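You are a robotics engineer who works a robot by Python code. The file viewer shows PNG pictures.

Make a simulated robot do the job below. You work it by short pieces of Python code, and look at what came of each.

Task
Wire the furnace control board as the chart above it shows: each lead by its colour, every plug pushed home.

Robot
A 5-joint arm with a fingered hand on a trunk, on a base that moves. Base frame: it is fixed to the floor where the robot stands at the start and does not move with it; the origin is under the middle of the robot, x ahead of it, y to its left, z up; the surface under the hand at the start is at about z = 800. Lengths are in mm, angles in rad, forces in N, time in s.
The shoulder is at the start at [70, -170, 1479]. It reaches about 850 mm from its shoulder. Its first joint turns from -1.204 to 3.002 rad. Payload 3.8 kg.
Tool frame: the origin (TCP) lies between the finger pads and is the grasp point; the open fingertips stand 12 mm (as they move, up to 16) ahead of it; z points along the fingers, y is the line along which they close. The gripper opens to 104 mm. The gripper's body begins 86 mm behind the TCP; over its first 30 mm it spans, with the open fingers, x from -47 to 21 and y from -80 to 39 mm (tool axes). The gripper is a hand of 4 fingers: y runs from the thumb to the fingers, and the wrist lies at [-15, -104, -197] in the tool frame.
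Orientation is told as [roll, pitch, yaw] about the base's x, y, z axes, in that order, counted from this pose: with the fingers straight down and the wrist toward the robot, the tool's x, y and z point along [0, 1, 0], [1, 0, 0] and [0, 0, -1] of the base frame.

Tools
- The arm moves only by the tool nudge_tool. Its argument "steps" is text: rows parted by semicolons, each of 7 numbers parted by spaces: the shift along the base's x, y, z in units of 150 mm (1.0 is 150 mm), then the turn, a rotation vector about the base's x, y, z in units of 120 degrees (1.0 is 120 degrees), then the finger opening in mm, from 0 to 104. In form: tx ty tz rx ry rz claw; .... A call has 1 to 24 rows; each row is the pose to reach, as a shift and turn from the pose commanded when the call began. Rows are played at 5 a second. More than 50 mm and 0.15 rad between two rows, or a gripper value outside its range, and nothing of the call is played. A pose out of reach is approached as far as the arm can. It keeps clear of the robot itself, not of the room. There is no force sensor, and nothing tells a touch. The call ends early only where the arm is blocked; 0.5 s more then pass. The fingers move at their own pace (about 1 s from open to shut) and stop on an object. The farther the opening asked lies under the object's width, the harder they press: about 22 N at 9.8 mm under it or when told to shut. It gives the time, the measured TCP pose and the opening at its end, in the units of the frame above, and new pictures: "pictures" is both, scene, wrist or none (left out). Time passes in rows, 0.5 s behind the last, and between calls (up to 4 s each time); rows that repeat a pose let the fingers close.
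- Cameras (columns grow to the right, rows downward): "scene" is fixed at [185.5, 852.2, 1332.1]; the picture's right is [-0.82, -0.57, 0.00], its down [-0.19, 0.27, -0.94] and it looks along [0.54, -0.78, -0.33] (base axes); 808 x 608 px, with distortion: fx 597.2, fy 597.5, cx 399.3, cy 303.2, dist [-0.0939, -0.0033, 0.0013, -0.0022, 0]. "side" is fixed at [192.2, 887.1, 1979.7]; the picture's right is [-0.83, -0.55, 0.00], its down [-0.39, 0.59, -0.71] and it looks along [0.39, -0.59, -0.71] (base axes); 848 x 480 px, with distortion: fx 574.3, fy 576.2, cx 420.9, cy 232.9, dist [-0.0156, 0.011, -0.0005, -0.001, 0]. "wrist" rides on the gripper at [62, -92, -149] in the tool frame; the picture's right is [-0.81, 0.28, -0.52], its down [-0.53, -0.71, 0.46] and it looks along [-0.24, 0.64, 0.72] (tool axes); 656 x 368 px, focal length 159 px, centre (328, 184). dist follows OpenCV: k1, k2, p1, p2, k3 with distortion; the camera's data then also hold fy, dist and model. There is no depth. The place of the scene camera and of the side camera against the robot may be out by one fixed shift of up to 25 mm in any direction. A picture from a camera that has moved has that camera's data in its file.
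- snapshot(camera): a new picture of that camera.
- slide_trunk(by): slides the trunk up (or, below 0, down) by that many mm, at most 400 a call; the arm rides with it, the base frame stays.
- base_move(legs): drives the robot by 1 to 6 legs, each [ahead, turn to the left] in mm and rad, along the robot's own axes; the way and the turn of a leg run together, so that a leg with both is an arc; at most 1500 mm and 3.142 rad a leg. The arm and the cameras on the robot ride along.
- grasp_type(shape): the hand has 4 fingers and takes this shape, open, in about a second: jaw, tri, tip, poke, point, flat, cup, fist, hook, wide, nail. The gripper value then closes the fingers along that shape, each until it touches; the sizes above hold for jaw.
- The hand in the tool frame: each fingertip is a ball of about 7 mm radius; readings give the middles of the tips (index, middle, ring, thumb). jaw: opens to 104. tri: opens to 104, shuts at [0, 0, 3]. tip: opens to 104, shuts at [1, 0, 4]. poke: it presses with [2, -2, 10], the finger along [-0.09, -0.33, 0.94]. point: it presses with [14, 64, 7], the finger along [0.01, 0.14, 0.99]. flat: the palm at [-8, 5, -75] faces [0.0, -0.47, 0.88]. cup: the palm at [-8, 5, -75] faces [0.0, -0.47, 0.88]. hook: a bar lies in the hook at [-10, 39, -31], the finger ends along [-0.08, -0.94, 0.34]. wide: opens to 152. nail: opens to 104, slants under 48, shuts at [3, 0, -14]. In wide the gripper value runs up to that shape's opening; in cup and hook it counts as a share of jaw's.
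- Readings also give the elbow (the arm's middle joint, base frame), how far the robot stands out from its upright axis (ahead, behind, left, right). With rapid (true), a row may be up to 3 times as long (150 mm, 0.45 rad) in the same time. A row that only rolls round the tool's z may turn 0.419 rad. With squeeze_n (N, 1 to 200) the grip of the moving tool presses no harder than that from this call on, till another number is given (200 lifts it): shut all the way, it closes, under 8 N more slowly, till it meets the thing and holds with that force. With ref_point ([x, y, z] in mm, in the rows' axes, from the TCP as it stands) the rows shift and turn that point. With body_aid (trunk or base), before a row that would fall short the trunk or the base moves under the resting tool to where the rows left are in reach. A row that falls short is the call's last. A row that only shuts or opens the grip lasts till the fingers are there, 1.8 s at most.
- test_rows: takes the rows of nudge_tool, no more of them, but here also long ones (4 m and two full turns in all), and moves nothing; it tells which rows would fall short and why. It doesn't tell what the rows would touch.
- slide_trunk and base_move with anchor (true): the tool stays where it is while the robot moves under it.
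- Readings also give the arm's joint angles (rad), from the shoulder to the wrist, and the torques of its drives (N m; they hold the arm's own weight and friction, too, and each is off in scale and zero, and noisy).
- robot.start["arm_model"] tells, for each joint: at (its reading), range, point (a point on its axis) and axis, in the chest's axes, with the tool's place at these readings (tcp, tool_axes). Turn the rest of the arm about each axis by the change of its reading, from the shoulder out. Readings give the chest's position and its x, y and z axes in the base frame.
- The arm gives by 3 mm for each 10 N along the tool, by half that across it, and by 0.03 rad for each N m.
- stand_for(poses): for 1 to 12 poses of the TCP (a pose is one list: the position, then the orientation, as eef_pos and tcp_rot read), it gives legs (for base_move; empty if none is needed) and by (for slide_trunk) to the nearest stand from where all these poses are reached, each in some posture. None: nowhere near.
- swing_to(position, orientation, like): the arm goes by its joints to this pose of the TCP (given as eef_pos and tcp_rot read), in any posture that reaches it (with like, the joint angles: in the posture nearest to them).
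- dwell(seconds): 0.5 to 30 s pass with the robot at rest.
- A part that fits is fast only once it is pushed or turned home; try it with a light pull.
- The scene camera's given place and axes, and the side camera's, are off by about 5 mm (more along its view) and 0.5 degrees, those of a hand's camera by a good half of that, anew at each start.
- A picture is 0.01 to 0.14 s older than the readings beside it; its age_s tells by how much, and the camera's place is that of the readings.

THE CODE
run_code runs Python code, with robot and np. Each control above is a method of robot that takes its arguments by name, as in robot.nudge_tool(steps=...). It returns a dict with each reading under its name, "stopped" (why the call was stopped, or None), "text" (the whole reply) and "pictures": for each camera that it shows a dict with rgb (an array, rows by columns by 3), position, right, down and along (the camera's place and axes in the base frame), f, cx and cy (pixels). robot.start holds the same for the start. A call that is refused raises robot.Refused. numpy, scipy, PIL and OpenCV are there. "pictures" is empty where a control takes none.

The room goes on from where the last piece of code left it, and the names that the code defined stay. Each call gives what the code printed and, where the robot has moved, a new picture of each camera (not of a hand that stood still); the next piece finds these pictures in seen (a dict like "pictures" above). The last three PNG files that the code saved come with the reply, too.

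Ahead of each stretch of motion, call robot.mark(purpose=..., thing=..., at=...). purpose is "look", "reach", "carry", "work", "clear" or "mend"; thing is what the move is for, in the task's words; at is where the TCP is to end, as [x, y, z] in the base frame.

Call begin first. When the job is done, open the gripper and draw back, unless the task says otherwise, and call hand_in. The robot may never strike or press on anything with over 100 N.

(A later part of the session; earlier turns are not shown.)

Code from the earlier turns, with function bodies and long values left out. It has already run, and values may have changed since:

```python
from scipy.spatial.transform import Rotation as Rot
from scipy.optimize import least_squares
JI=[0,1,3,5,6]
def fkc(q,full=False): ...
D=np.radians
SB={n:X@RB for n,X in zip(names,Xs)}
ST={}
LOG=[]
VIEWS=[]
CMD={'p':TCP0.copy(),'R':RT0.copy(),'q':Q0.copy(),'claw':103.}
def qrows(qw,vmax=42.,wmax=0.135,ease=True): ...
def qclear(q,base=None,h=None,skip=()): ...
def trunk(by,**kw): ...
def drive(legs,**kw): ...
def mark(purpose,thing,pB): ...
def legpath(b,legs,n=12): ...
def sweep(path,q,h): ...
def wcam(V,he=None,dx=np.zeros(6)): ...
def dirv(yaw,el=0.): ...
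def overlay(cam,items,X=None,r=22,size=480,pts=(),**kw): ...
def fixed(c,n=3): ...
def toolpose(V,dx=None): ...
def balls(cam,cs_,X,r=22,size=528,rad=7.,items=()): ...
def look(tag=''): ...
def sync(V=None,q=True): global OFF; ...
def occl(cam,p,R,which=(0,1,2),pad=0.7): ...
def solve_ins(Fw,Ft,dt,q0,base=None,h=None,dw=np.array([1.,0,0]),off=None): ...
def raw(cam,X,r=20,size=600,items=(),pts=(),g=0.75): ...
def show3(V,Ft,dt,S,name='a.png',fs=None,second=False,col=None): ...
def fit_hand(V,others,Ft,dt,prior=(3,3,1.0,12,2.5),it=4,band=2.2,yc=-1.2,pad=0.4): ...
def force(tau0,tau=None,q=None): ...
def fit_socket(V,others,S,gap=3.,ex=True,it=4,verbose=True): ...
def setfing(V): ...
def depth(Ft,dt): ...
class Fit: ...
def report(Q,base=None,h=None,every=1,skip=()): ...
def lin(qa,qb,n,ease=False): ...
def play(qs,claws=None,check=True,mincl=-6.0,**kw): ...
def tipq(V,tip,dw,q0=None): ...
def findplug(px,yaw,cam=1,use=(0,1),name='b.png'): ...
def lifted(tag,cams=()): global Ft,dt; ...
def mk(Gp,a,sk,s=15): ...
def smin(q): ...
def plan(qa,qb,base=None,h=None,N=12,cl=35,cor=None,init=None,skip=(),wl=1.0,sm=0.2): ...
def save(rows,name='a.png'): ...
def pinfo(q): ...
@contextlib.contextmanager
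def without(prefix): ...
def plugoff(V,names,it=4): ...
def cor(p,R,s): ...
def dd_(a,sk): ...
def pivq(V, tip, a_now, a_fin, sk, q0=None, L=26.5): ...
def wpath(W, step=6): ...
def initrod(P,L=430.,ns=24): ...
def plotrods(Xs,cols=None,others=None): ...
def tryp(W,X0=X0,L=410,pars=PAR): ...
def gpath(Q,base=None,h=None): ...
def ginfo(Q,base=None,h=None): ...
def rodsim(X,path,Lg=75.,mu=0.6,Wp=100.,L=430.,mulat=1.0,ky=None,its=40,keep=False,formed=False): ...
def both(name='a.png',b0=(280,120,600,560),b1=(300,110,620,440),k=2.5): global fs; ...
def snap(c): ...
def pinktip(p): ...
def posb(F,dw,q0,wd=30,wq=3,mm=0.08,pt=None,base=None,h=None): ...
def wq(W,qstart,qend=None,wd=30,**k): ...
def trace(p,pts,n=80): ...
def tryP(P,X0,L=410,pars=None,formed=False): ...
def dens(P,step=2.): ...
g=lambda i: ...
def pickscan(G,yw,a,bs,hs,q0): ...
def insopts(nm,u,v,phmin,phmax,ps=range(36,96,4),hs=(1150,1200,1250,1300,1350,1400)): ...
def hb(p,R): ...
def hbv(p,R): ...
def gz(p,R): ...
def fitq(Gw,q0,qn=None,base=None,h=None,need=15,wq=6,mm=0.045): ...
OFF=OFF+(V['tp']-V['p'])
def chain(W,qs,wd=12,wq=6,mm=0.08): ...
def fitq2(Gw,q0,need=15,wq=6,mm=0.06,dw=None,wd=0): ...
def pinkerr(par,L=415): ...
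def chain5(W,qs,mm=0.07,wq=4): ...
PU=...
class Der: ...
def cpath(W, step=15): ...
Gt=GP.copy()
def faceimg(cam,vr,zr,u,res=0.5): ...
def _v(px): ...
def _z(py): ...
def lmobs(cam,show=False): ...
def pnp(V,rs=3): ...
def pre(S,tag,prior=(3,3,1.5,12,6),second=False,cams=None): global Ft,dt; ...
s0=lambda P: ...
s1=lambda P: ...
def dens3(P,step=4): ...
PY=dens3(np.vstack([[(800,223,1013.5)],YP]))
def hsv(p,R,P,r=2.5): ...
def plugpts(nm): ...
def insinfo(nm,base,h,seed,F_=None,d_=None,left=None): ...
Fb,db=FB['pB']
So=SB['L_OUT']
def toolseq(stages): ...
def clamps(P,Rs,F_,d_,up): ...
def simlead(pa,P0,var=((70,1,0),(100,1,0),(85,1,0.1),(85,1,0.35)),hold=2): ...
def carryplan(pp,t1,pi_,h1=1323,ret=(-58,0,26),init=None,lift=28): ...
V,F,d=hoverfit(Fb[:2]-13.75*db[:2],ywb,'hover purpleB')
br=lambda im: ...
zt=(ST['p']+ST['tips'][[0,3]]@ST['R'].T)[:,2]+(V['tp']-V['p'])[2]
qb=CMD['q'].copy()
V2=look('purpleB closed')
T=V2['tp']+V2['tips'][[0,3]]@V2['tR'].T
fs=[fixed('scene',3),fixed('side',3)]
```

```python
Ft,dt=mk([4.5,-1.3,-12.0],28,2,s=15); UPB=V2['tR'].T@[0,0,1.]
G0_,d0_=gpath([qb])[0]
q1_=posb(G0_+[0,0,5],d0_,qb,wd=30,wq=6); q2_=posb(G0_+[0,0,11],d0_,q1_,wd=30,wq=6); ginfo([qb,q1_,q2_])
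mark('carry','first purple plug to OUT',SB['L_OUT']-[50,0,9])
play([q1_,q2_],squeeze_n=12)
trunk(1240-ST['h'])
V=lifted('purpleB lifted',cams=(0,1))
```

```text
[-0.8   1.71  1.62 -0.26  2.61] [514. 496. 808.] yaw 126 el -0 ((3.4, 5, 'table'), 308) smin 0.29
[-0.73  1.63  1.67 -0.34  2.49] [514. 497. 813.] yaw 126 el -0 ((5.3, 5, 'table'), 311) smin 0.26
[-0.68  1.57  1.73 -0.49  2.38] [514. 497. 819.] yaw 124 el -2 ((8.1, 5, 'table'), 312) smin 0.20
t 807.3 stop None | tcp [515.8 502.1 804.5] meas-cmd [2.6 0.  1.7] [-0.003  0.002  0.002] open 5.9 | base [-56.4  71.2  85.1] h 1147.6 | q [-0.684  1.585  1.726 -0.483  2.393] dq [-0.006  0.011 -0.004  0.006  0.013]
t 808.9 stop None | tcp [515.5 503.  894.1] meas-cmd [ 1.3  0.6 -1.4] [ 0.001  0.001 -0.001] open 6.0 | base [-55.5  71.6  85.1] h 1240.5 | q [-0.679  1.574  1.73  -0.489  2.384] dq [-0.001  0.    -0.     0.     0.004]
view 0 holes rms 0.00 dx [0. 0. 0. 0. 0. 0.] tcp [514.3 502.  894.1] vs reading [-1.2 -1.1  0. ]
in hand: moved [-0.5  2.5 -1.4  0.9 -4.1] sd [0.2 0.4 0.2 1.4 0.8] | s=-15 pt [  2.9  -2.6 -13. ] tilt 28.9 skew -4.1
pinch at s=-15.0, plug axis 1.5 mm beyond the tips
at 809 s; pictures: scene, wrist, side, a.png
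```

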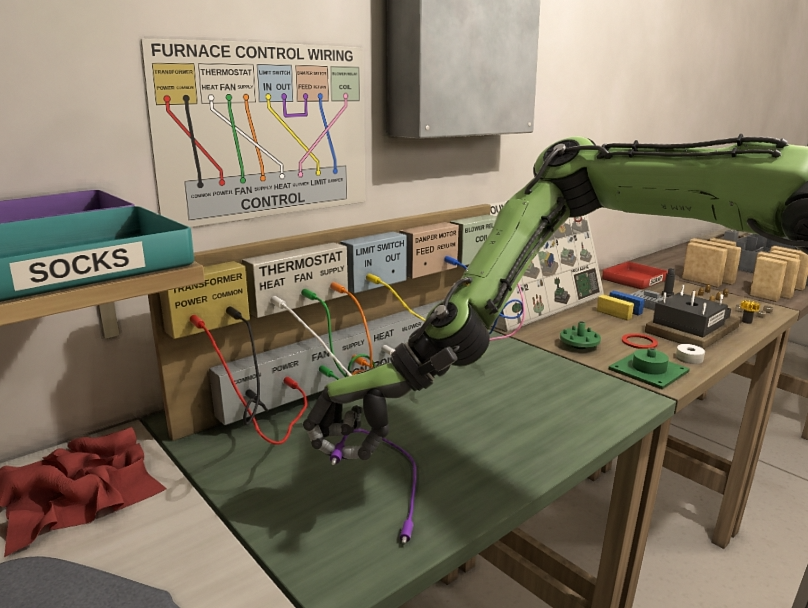

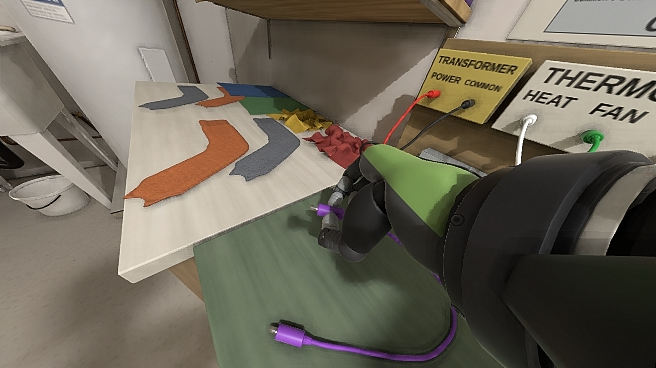

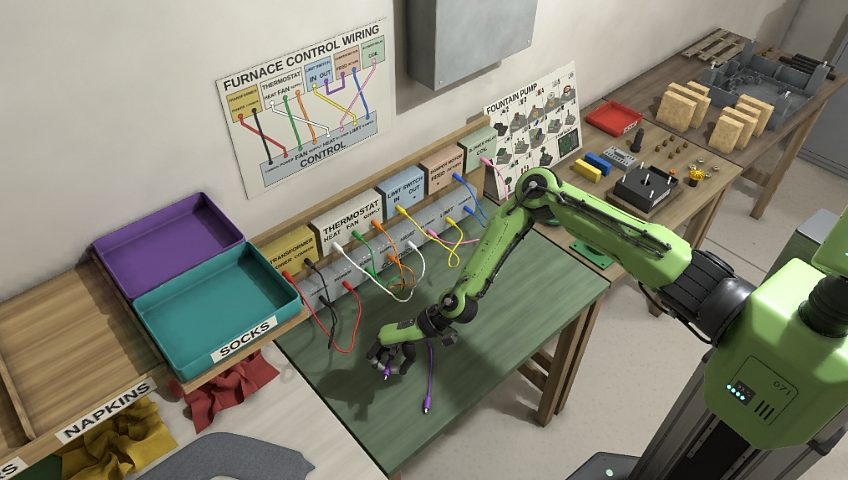

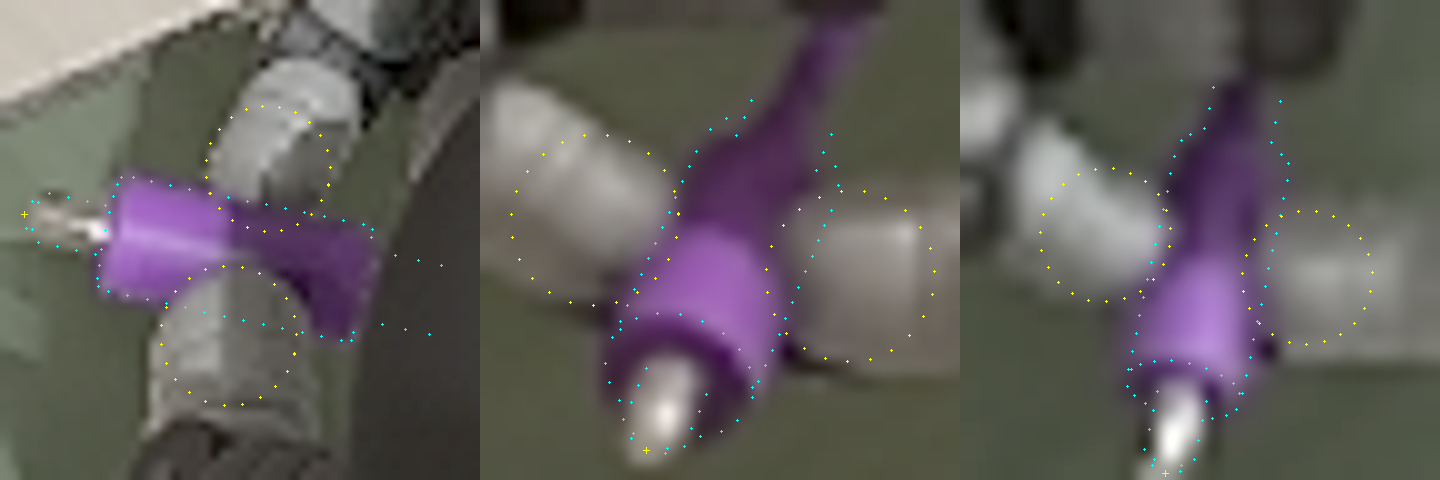

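```python
Ft,dt=mk([3.2,-1.9,-12.3],29,-2.5,s=15.3); print(depth(Ft,dt))
q0=CMD['q'].copy(); bp=ST['base'].copy(); h1=ST['h']; b1=bp-[0,0,D(11)]; b2=np.array([bp[0],bp[1],D(49)])
qi,ph,er=solve_ins(So+[-34,0,0],Ft,dt,np.array([0.9,0.7,0.8,-1.5,2.2]),base=b2,h=h1); qr,phr,er=solve_ins(So+[-44,0,26],Ft,dt,qi,base=b2,h=h1); qe,phe,_=solve_ins(So+[4,0,0],Ft,dt,qi,base=b2,h=h1)
print(qi.round(2),ph,qr.round(2),phr,qe.round(2),phe,'smin %.2f'%smin(qe))
Qa=plan(q0,qr,base=b1,h=h1,N=8,cl=32,sm=0.22); ra=qrows(Qa,vmax=38)
st=[([qb],[bp],np.linspace(1146,h1+8,3)),([q0],legpath(bp,[[0,-D(11)]],4),[h1]),(ra,[b1],[h1]),([qr],legpath(b1,[[0,b2[2]-b1[2]]],9)[1:],[h1]),(lin(qr,qi,2),[b2],[h1])]
P_,R_,cl=toolseq(st); print(cl.round()); print('smin',np.round([smin(q) for q in ra],2))
G_=P_+R_@Gt; d__=R_@dt
for i in range(3,len(P_),3): print(i,G_[i].round(),'yaw %.0f el %.0f'%(np.degrees(np.arctan2(d__[i,1],d__[i,0])),np.degrees(np.arcsin(d__[i,2]))),'roll %.0f'%np.degrees(np.arcsin(-R_[i][2,1])))
print('yellow',hsv(P_,R_,PY)[0].round()[-10:])
os_=simlead(clamps(P_,R_,Ft,dt,UPB),PU)
```

```text
pinch at s=-15.8, plug axis 2.0 mm beyond the tips
[ 0.9   0.61  1.09 -1.82  2.28] 26.9 [ 0.92  0.62  1.16 -1.91  2.27] 26.8 [ 1.05  0.62  0.8  -1.64  2.24] 30.6 smin 0.28
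[ 1. 28. 28. 36. 20. 14. 12. 14. 15. 22. 19. 28. 31. 31. 31. 30. 31. 31. 32. 32. 32. 32. 35. 40. 54. 40. 24. 16. 16. 25. 15. 35. 45. 33. 23.]
smin [0.2  0.19 0.19 0.19 0.22 0.25 0.29 0.33 0.37 0.41 0.43 0.43 0.43 0.41 0.39 0.38]
3 [514. 497. 910.] yaw 128 el -4 roll -11
6 [569. 411. 910.] yaw 120 el -4 roll -11
9 [597. 397. 933.] yaw 110 el 6 roll -13
12 [626. 438. 993.] yaw 95 el 23 roll -12
15 [ 641.  464. 1015.] yaw 72 el 32 roll 0
18 [ 659.  469. 1014.] yaw 47 el 25 roll 13
21 [ 649.  478. 1020.] yaw 30 el 9 roll 23
24 [ 647.  458. 1041.] yaw 22 el -0 roll 27
27 [ 696.  352. 1041.] yaw 14 el -0 roll 27
30 [ 729.  240. 1041.] yaw 6 el -0 roll 27
33 [ 746.  163. 1028.] yaw 0 el 0 roll 27
yellow [162. 126.  90.  59.  32.  22.  43.  52.  40.  29.]
70 1 0 end [612. 365. 803.] yaw 113 min u 398 at 2/37 max v 614 white 6 first near yellow 31
100 1 0 end [642. 367. 803.] yaw 97 min u 396 at 2/37 max v 632 white 22 first near yellow 31
85 1 0.1 end [564. 350. 803.] yaw 124 min u 379 at 24/37 max v 463 white 4 first near yellow None
85 1 0.35 end [512. 350. 803.] yaw 135 min u 414 at 25/37 max v 467 white 18 first near yellow None
at 809 s; pictures: none, as the robot has not moved
```

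```python
drive([[0,-D(11)]])
Qa=plan(CMD['q'],qr,N=8,cl=32,sm=0.22,init=Qa[1:-1]); ra=qrows(Qa,vmax=34); report(ra,every=100)
play(ra,squeeze_n=13)
V=lifted('purpleB swung',cams=(0,1)); print(CMD['q'].round(2),ST['q'].round(2))
```

```text
t 810.5 stop None | tcp [587.8 382.8 896.1] meas-cmd [ 1.  -0.9  0.3] [ 0.002  0.002 -0.003] open 6.0 | base [-55.9  71.8  73.9] h 1240.6 | q [-0.679  1.576  1.728 -0.487  2.386] dq [-0.001  0.002 -0.002  0.002  0.006]
0 [-0.62  1.51  1.73 -0.51  2.37] tcp [590. 390. 904.] yaw 112 el -1 elbow [ 455.   10. 1207.] cl 15 self 311
rows 16 min clear 14.7 self 221 marg 0.10
t 814.5 stop None | tcp [ 633.2  496.2 1025.4] meas-cmd [ 2.4 -0.6 -2. ] [0.002 0.001 0.002] open 5.6 | base [-55.9  71.3  73.9] h 1240.5 | q [ 0.92   0.623  1.155 -1.906  2.265] dq [ 0.004  0.001 -0.008  0.006 -0.002]
view 1 holes rms 0.02 dx [-0.451 -0.035 -0.349  0.001  0.001 -0.001] tcp [ 632.5  497.6 1027.4] vs reading [-0.7  1.5  2. ]
in hand: moved [-0.3  4.6 -0.4  1.7 -0.4] sd [0.2 0.6 0.4 1.7 1.1] | s=-15 pt [  2.1  -1.6 -11.1] tilt 29.7 skew -0.4
pinch at s=-14.9, plug axis 3.2 mm beyond the tips
[ 0.92  0.62  1.16 -1.91  2.27] [ 0.92  0.62  1.16 -1.91  2.26]
at 815 s; pictures: scene, wrist, side, a.png
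```

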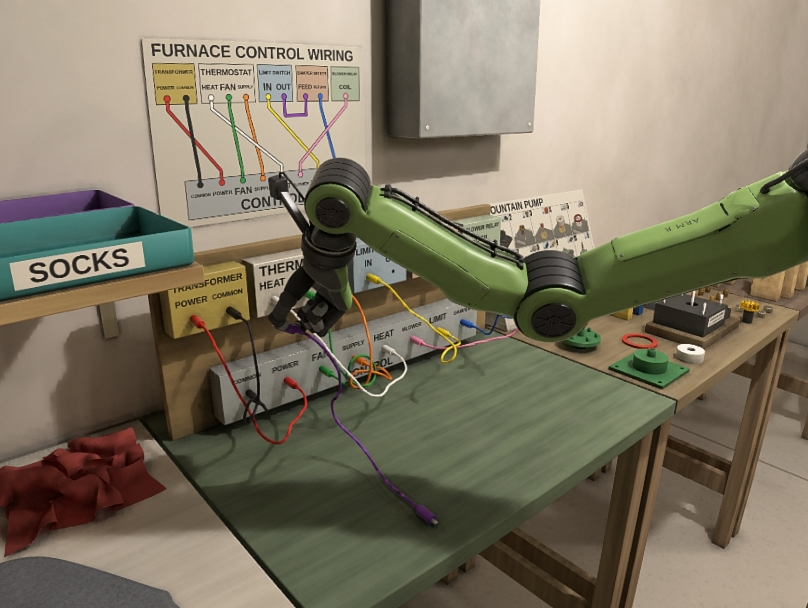

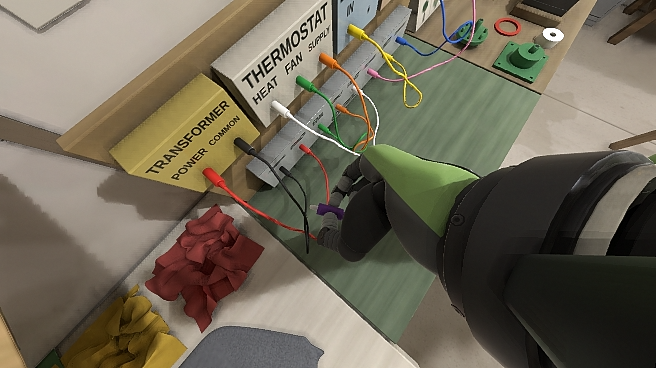

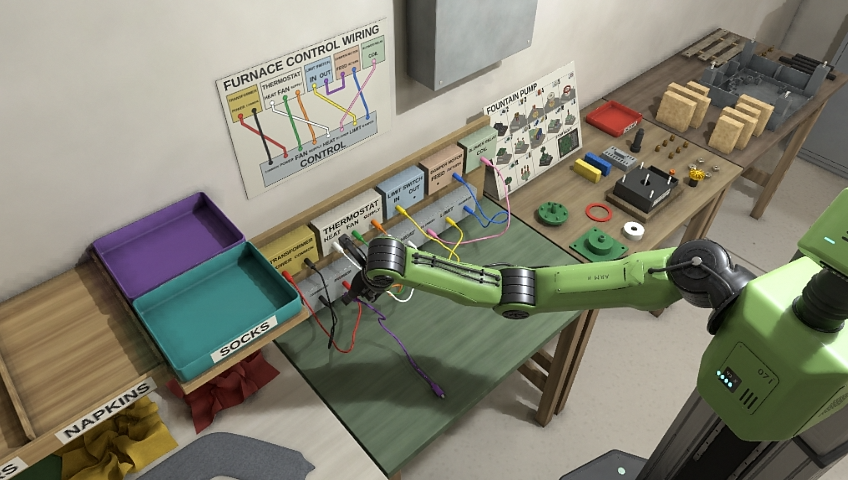

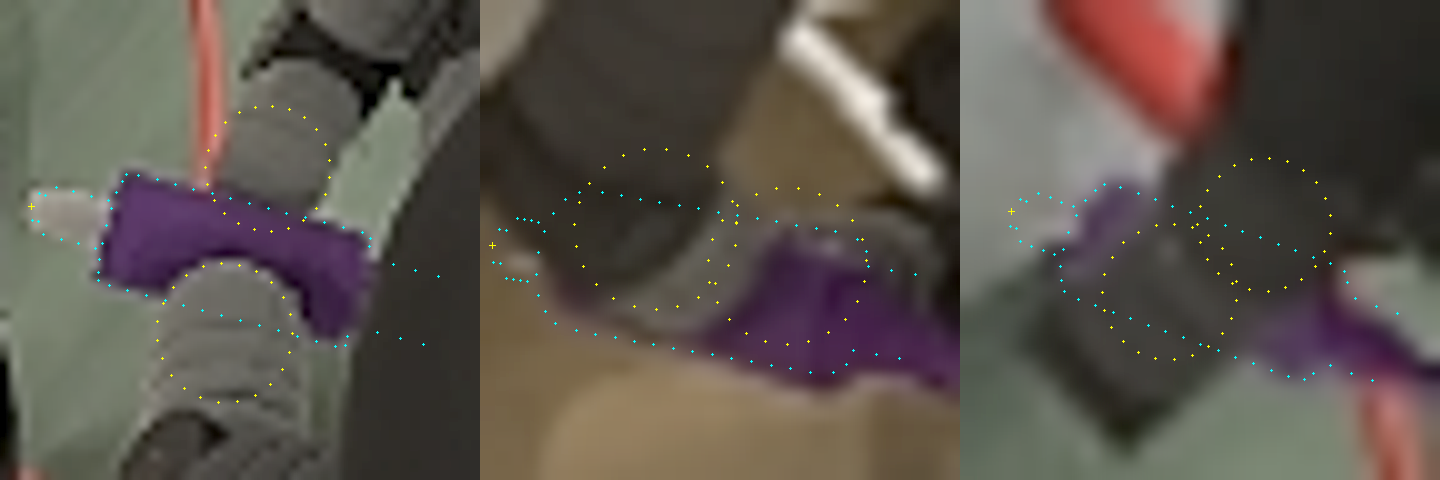

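```python
sync(V); t2=D(49)-ST['base'][2]; path=legpath(ST['base'],[[0,t2-D(2)]]); c,tp_=sweep(path,CMD['q'],ST['h']); print(c.round()); assert c.min()>10
drive([[0,t2]])
V=look('stand L_OUT'); sync(V)
qi,ph,er=solve_ins(So+[-34,0,0],Ft,dt,CMD['q']); print(qi.round(2),ph,er,qclear(qi)); ginfo([CMD['q'],qi])
```

```text
[39. 51. 45. 29. 22. 14. 14. 30. 15. 21. 38. 44. 51.]
t 816.6 stop None | tcp [ 748.1  169.1 1026.4] meas-cmd [ 0.7  0.1 -1.2] [ 0.002  0.002 -0.002] open 5.6 | base [-55.9  71.2  49.1] h 1240.6 | q [ 0.92   0.621  1.152 -1.904  2.269] dq [ 0.    -0.002 -0.003  0.002  0.004]
view 2 holes rms 0.03 dx [ 0.796 -1.875  0.043 -0.001 -0.001  0.   ] tcp [ 748.1  168.3 1026.4] vs reading [-0.  -0.7 -0. ]
[ 0.88  0.62  1.12 -1.81  2.26] 26.4 0.0 ((23.3, 5, 'yellow#0'), 221)
[ 0.92  0.62  1.15 -1.9   2.27] [ 743.  163. 1040.] yaw -2 el -2 ((43.4, 5, 'yellow#0'), 224) smin 0.38
[ 0.88  0.62  1.12 -1.81  2.26] [ 752.  162. 1017.] yaw 0 el 0 ((23.3, 5, 'yellow#0'), 221) smin 0.37
at 817 s; pictures: scene, wrist, side
```

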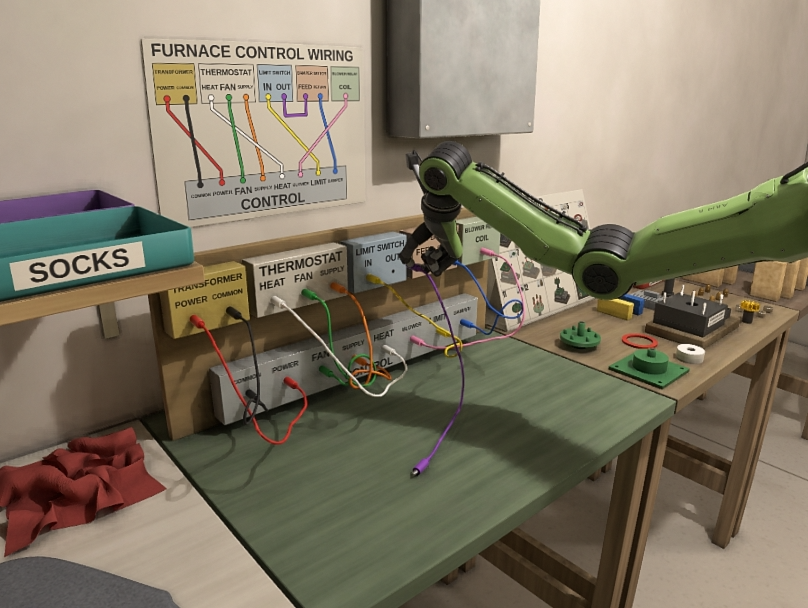

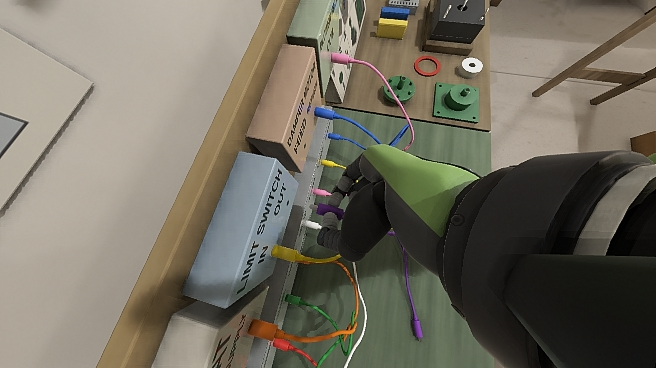

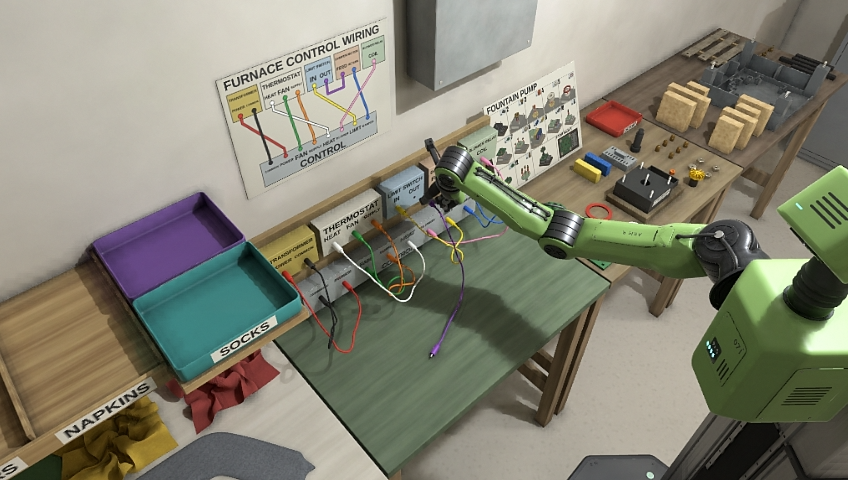

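```python
PRECAMS=(0,); S=SB['L_OUT']
Fa2,da2,ya2=findplug((435,351),115,name='b.png')
V=pre(S,'pre L_OUT',prior=(2,1.0,0.7,6,4),second=True); print(list(V['obs']))
```

```text
plug front [523.  354.1 805.5] yaw 108.7
view 2 holes rms 0.03 dx [ 0.787 -1.865  0.07  -0.001 -0.001  0.   ] tcp [ 748.1  168.4 1026.4] vs reading [-0.  -0.7  0. ]
in hand: moved [ 0.7  0.9  0.6 -5.8 -2.2] sd [0.2 0.3 0.2 1.4 1.1] | s=-15 pt [  2.2  -1.  -10. ] tilt 23.9 skew -2.6
pinch at s=-15.1, plug axis 4.2 mm beyond the tips
pin tip - hole [-32.63  -0.68  24.17] dir [ 0.996 -0.04   0.08 ] tips [[4.0, 9.1, -13.4], [3.5, -12.4, -14.3]] torque [12.26  8.43  3.76  0.48  0.01]
['L_OUT', 'D_FEED']
at 817 s; pictures: b.png, a.png
```

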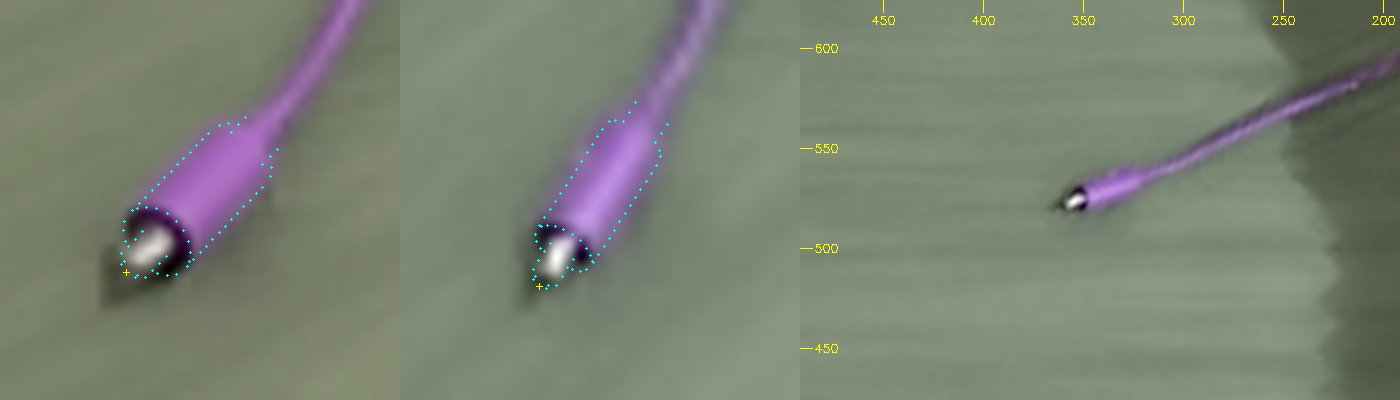

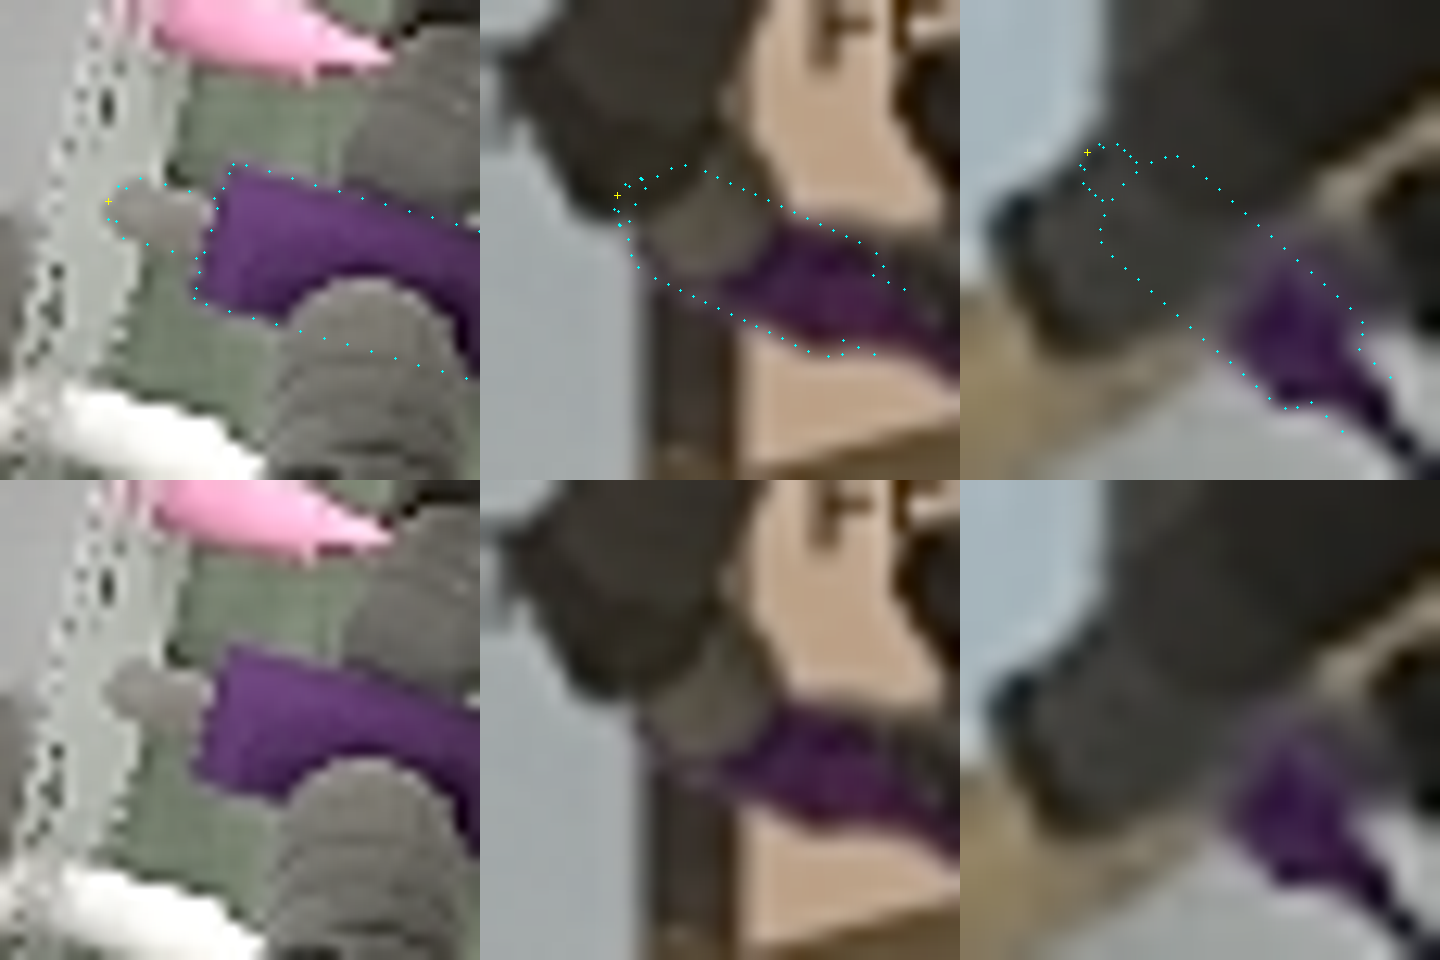

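```python
PRECAMS=(0,1); fs=[fixed('scene',3),fixed('side',3)]
Ft,dt=fit_hand(V,fs,Ft,dt,prior=(2,1.0,0.7,6,4),yc=-1.6); print(depth(Ft,dt))
sync(V,q=False)
dw=dirv(0,D(2)); qb=tipq(V,S+[-3.5,0,0],dw); qm=tipq(V,S+[-17,0,5],dw); print(qb.round(2),qclear(qb)); ginfo([CMD['q'],qm,qb])
mark('work','first purple plug into OUT',S-[13,0,9]); rows=list(qrows([CMD['q'],qm,qb],vmax=12,wmax=0.08)); print(len(rows)); play(rows,mincl=-8)
V=pre(S,'near L_OUT',prior=(1,1.0,0.5,3,2),second=True); T0=np.array(LOG[-1]['joint torques'])[JI]; print('holes',list(V['obs']))
```

```text
in hand: moved [-0.  -0.  -0.   0.2  0.2] sd [0.2 0.3 0.2 1.3 1. ] | s=-15 pt [  2.2  -1.  -10. ] tilt 24.1 skew -2.4
pinch at s=-15.1, plug axis 4.2 mm beyond the tips
[ 1.01  0.62  0.89 -1.74  2.19] ((20.5, 5, 'L_IN'), 231)
[ 0.92  0.62  1.15 -1.9   2.27] [ 743.  163. 1040.] yaw -2 el 4 ((43.4, 5, 'yellow#0'), 224) smin 0.38
[ 0.97  0.62  1.   -1.81  2.2 ] [ 759.  162. 1022.] yaw 0 el 2 ((24.7, 5, 'L_IN'), 228) smin 0.34
[ 1.01  0.62  0.89 -1.74  2.19] [ 772.  162. 1017.] yaw 0 el 2 ((20.5, 5, 'L_IN'), 231) smin 0.31
5
t 818.1 stop None | tcp [ 777.1  169.8 1001.7] meas-cmd [ 1.2 -0.1 -1.7] [-0.     0.    -0.001] open 5.6 | base [-55.9  71.3  49.1] h 1240.6 | q [ 1.014  0.616  0.892 -1.738  2.192] dq [-0.001 -0.001  0.    -0.    -0.   ]
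view 0 holes rms 0.00 dx [0. 0. 0. 0. 0. 0.] tcp [ 777.4  170.1 1004.6] vs reading [0.3 0.3 2.9]
in hand: moved [-0.5  0.2  0.2  2.3  3.2] sd [0.2 0.5 0.3 1.7 1.2] | s=-15 pt [  1.6  -0.7 -10. ] tilt 26.4 skew 0.8
pinch at s=-14.8, plug axis 4.4 mm beyond the tips
pin tip - hole [-3.27  0.92 -0.6 ] dir [ 0.999 -0.03  -0.028] tips [[4.0, 9.1, -13.4], [3.5, -12.4, -14.3]] torque [12.5   7.9   4.44  0.29  0.07]
holes []
at 818 s; pictures: scene, wrist, side, a.png
```

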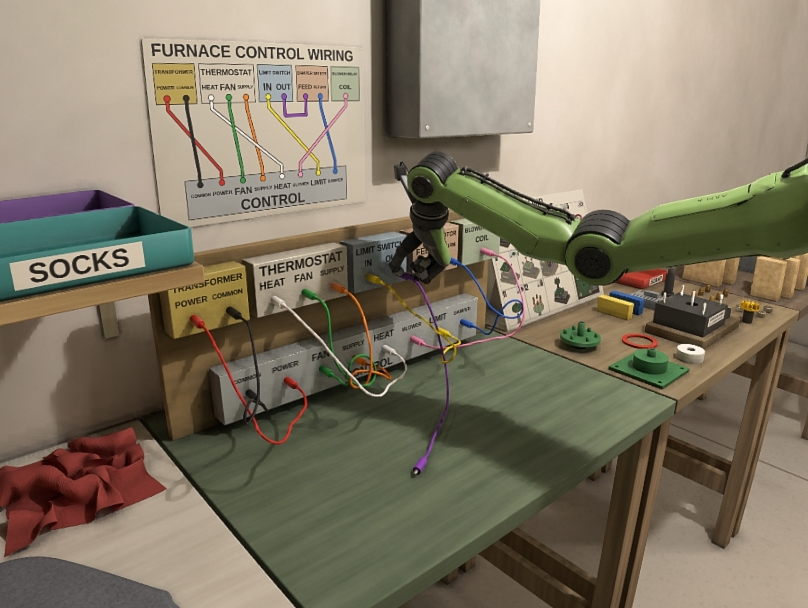

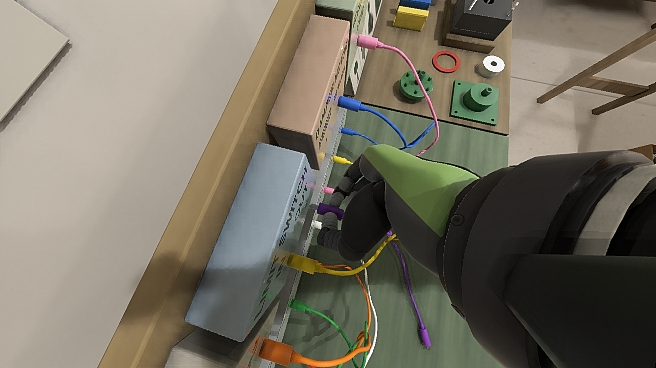

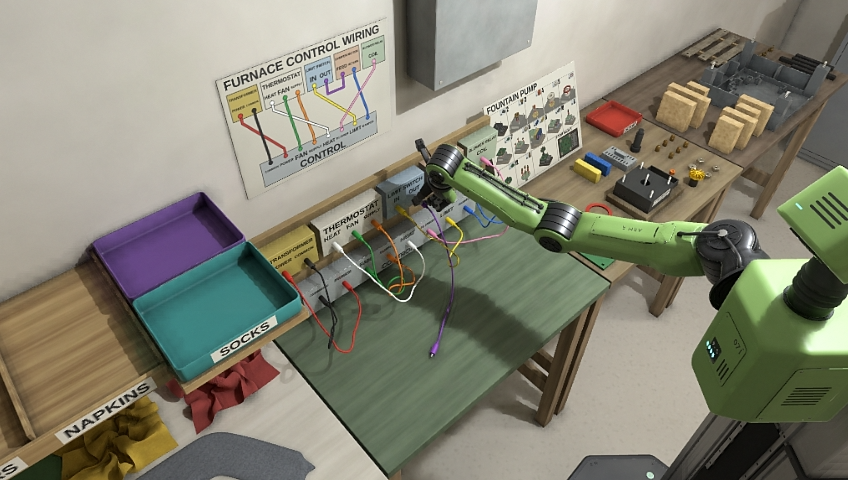

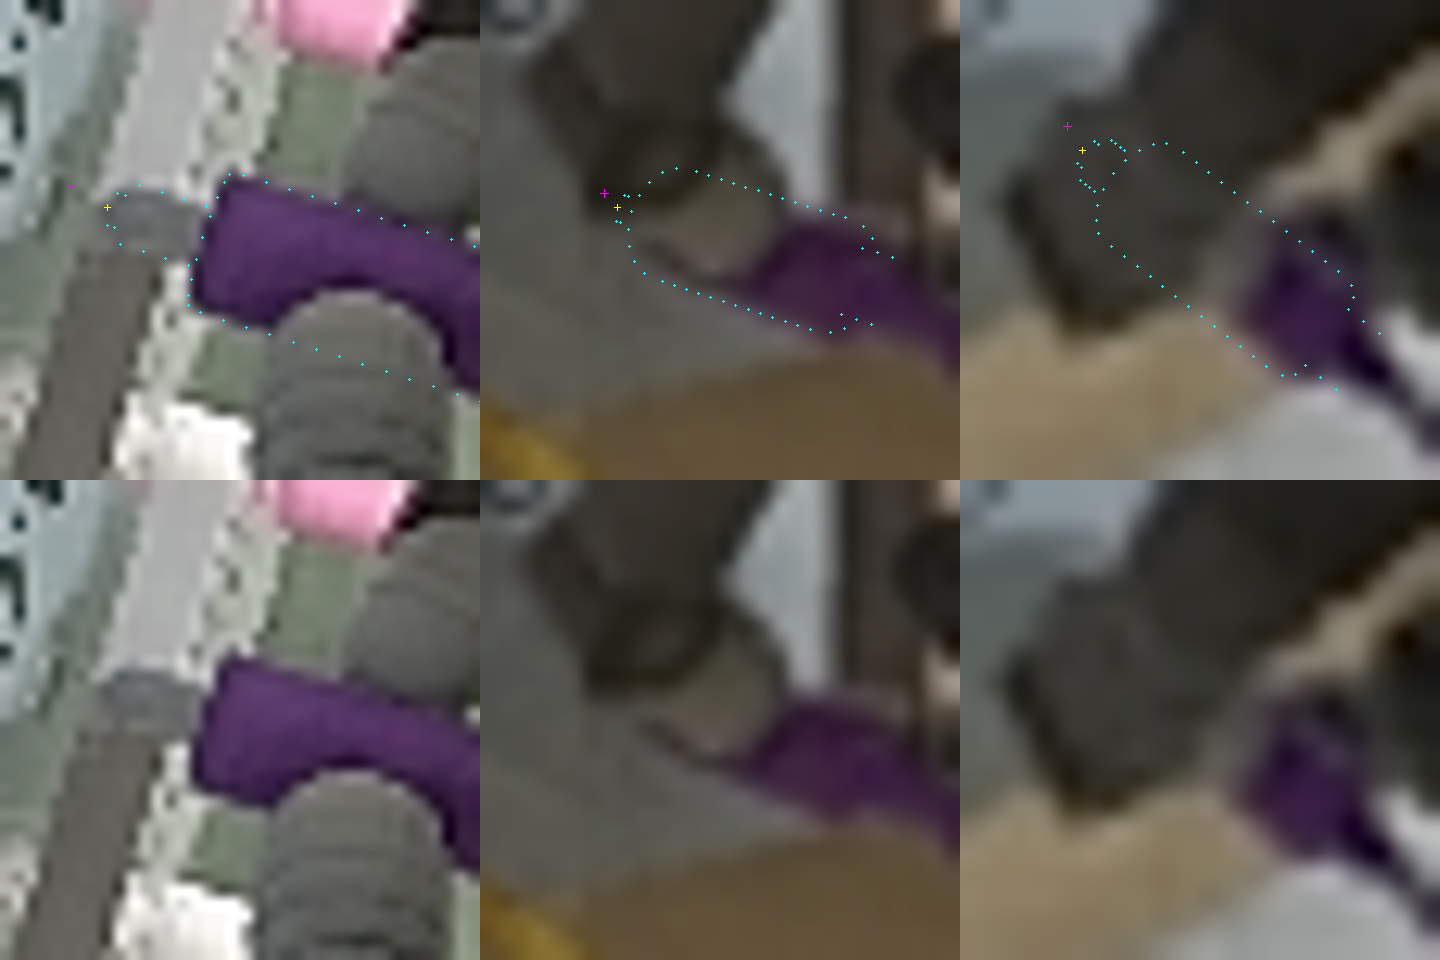

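```python
Vp=VIEWS[-2]; print(Vp['tag'])
fk=lambda v:v['och']+v['Rch']@fkc(v['q'])[0]
print('by joints',(Vp['tp']+Vp['Rch']@(fkc(V['q'])[0]-fkc(Vp['q'])[0])).round(2),'by tcp reading',(Vp['tp']+V['p']-Vp['p']).round(2),'camera reading + old dx',toolpose(V,Vp['dx'])[0].round(2))
def seated(Vr,names):
    out={}
    for n in names:
        Vx=dict(Vr); Fw,dw=fit_socket(Vx,[],SB[n],0.4,ex=True,verbose=False); out[n]=(Fw,dw); print(n,(Fw-SB[n]).round(2),dw.round(2))
    return out
def byplugs(V,ref,dx0,sd=(1.0,1.0,1.2,.002,.002,.002),it=3):
    dx=np.array(dx0,float); sd=np.array(sd)
    for i in range(it):
        c=wcam(V,dx=dx); tp,tR=toolpose(V,dx); f_={n:Fit(c,*ref[n],excl=occl(c,tp,tR,pad=0.4)) for n in ref}; o=c['position']
        def res(x):
            Ri=Rot.from_rotvec(-x[3:]*sd[3:]).as_matrix()
            return np.r_[np.concatenate([f_[n].res(o+Ri@(ref[n][0]-o-x[:3]*sd[:3]),Ri@ref[n][1]) for n in ref]),((dx-dx0)/sd+x)*2]
        s=least_squares(res,np.zeros(6)+1e-3,loss='soft_l1',max_nfev=25); dx=dx+s.x*sd
    print('dx',dx.round(3),'sd',(2*np.sqrt(np.diag(np.linalg.inv(s.jac.T@s.jac)))*sd)[:3].round(2),'tcp',toolpose(V,dx)[0].round(2)); return dx
ref=seated(Vp,['L_IN','TH_SUPPLY','D_RETURN','B_COIL'])
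dxn=byplugs(V,ref,Vp['dx']*[1,0.5,1,1,1,1]+[0,0,-1,0,0,0])
c=wcam(V,dx=dxn)
save([[raw(cc,ref[n][0]-10*ref[n][1],r=r_,size=400,items=[ref[n]]) for n,r_ in zip(ref,(26,36,20,20))] for cc in (Vp['cam'],c)])
```

```text
pre L_OUT
by joints [ 776.34  168.67 1002.84] by tcp reading [ 777.07  169.07 1001.71] camera reading + old dx [ 778.28  167.99 1004.67]
L_IN [-2.37 -2.29 12.46] [ 1.    0.02 -0.  ]
TH_SUPPLY [-1.74 -0.61  0.96] [ 0.97  0.17 -0.2 ]
D_RETURN [-1.52  0.28  0.65] [ 0.97 -0.19 -0.16]
B_COIL [-0.28 -0.1   0.45] [1.   0.03 0.06]
dx [-1.905 -1.627 -1.343  0.001 -0.001  0.002] sd [0.35 0.14 0.06] tcp [ 775.7   168.64 1003.25]
at 818 s; pictures: a.png
```

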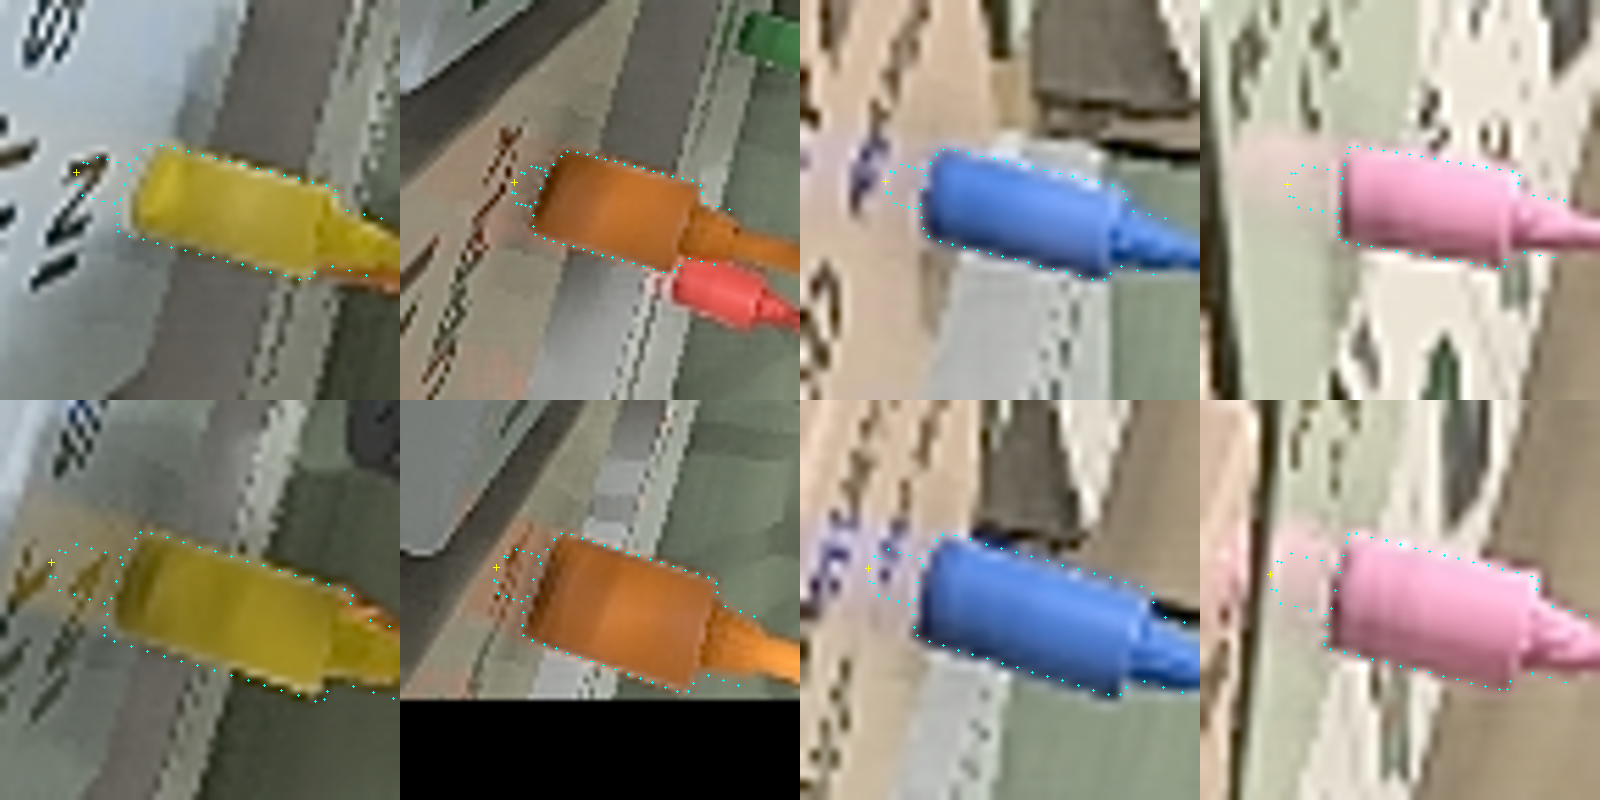

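```python
dxn=np.r_[dxn[:3]+(np.array([776.15,168.7,1002.85])-toolpose(V,dxn)[0]),dxn[3:]]; V['dx']=dxn; V['cam']=wcam(V,dx=dxn); V['tp'],V['tR']=toolpose(V); print(V['tp'])
fs=[fixed('scene',5),fixed('side',5)]
for a_,pr_,cams in ((25,(1,1.0,0.5,3,2),fs),(25,(1,0.4,0.5,1,3),[]),(28,(1,0.4,0.5,1,3),[])):
    F_,d_=fit_hand(V,cams,*mk([2.0,-1.3,-10.6],a_,0),prior=pr_,yc=-1.4)
    e=V['tp']+V['tR']@(F_+10*d_)-S; print('   tip-hole',e.round(2),'dir',(V['tR']@d_).round(3),depth(F_,d_))
    if cams: keep=(F_,d_)
Ft,dt=keep; show3(V,Ft,dt,S,fs=fs);
```

```text
[ 776.15  168.7  1002.85]
in hand: moved [-0.1  0.4  0.4  2.   1.4] sd [0.2 0.5 0.3 1.8 1.3] | s=-15 pt [  1.7  -0.9 -10.3] tilt 27.0 skew 1.4
   tip-hole [-4.55 -0.44 -2.27] dir [ 0.999 -0.031 -0.041] pinch at s=-14.8, plug axis 4.1 mm beyond the tips
in hand: moved [-0.2  0.   0.1  2.   1.4] sd [0.2 0.4 0.3 2.8 1.9] | s=-15 pt [  1.8  -1.2 -10.7] tilt 27.0 skew 1.4
   tip-hole [-4.59 -0.41 -1.88] dir [ 0.999 -0.031 -0.041] pinch at s=-14.8, plug axis 3.7 mm beyond the tips
in hand: moved [-0.2  0.   0.1  0.1  2. ] sd [0.2 0.4 0.3 1.  0.8] | s=-15 pt [  1.8  -1.2 -10.7] tilt 28.1 skew 2.0
   tip-hole [-4.65 -0.42 -2.39] dir [ 0.998 -0.032 -0.062] pinch at s=-14.8, plug axis 3.7 mm beyond the tips
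pin tip - hole [-4.55 -0.44 -2.27] dir [ 0.999 -0.031 -0.041] tips [[4.0, 9.1, -13.4], [3.5, -12.4, -14.3]] torque [12.5   7.9   4.44  0.29  0.07]
at 818 s; pictures: a.png
```

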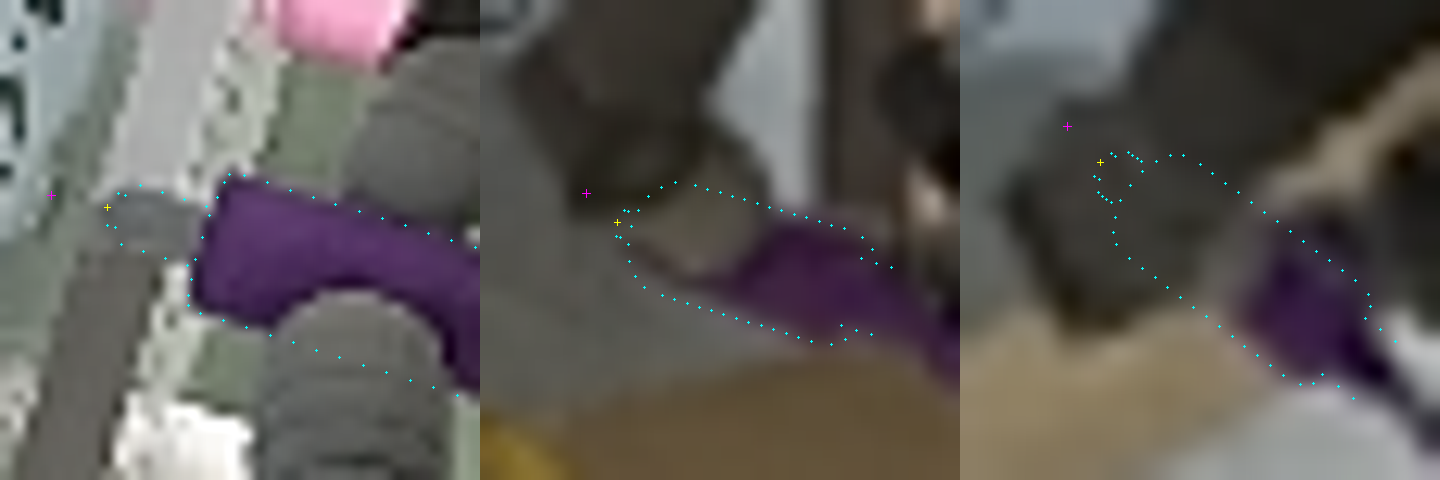

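```python
fs=[fixed('scene',10),fixed('side',6)]
def enh(c,mode):
    c=dict(c); im=c['rgb'].astype(float)
    if mode==0: c['rgb']=np.clip((im/110.)**0.8*255,0,255).astype(np.uint8)
    else:
        m=((im[...,0]+im[...,2])/2-im[...,1])/(im.mean(-1)+12); c['rgb']=np.repeat(np.clip((m+0.1)/0.9*255,0,255)[...,None],3,-1).astype(np.uint8)
    return c
rows_=[]
for a_ in (20,24,27.5):
    F_,d_=fit_hand(V,[],*mk([1.8,-1.2,-10.6],a_,0),prior=(1,0.4,0.5,0.3,4),yc=-1.3); Fw,dw=V['tp']+V['tR']@F_,V['tR']@d_
    print('   tip-hole',(Fw+10*dw-S).round(2),'dir',dw.round(3))
    rows_.append([overlay(enh(fs[0],0),[(Fw,dw)],X=S-[26,0,1],r=14,size=420,pts=[S]),overlay(enh(fs[0],1),[(Fw,dw)],X=S-[26,0,1],r=14,size=420,pts=[S]),overlay(enh(fs[1],1),[(Fw,dw)],X=S-[26,0,1],r=10,size=420,pts=[S]),raw(V['cam'],S-[24,0,1],r=24,size=420,items=[(Fw,dw)])])
save(rows_)
```

```text
in hand: moved [ 0.5 -0.   0.1  0.1 -2.6] sd [0.2 0.4 0.3 0.4 0.6] | s=-15 pt [  2.3  -1.1 -10.4] tilt 20.1 skew -2.6
   tip-hole [-4.15 -0.36  1.59] dir [ 0.995 -0.026  0.099]
in hand: moved [ 0.2  0.   0.2  0.1 -0.7] sd [0.2 0.4 0.3 0.4 0.6] | s=-15 pt [  2.   -1.  -10.5] tilt 24.1 skew -0.7
   tip-hole [-4.4  -0.28 -0.46] dir [ 1.    -0.024  0.021]
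in hand: moved [0.  0.  0.1 0.  1.7] sd [0.2 0.4 0.3 0.3 0.6] | s=-15 pt [  1.8  -1.1 -10.6] tilt 27.5 skew 1.7
   tip-hole [-4.61 -0.44 -2.23] dir [ 0.998 -0.032 -0.052]
at 818 s; pictures: a.png
```

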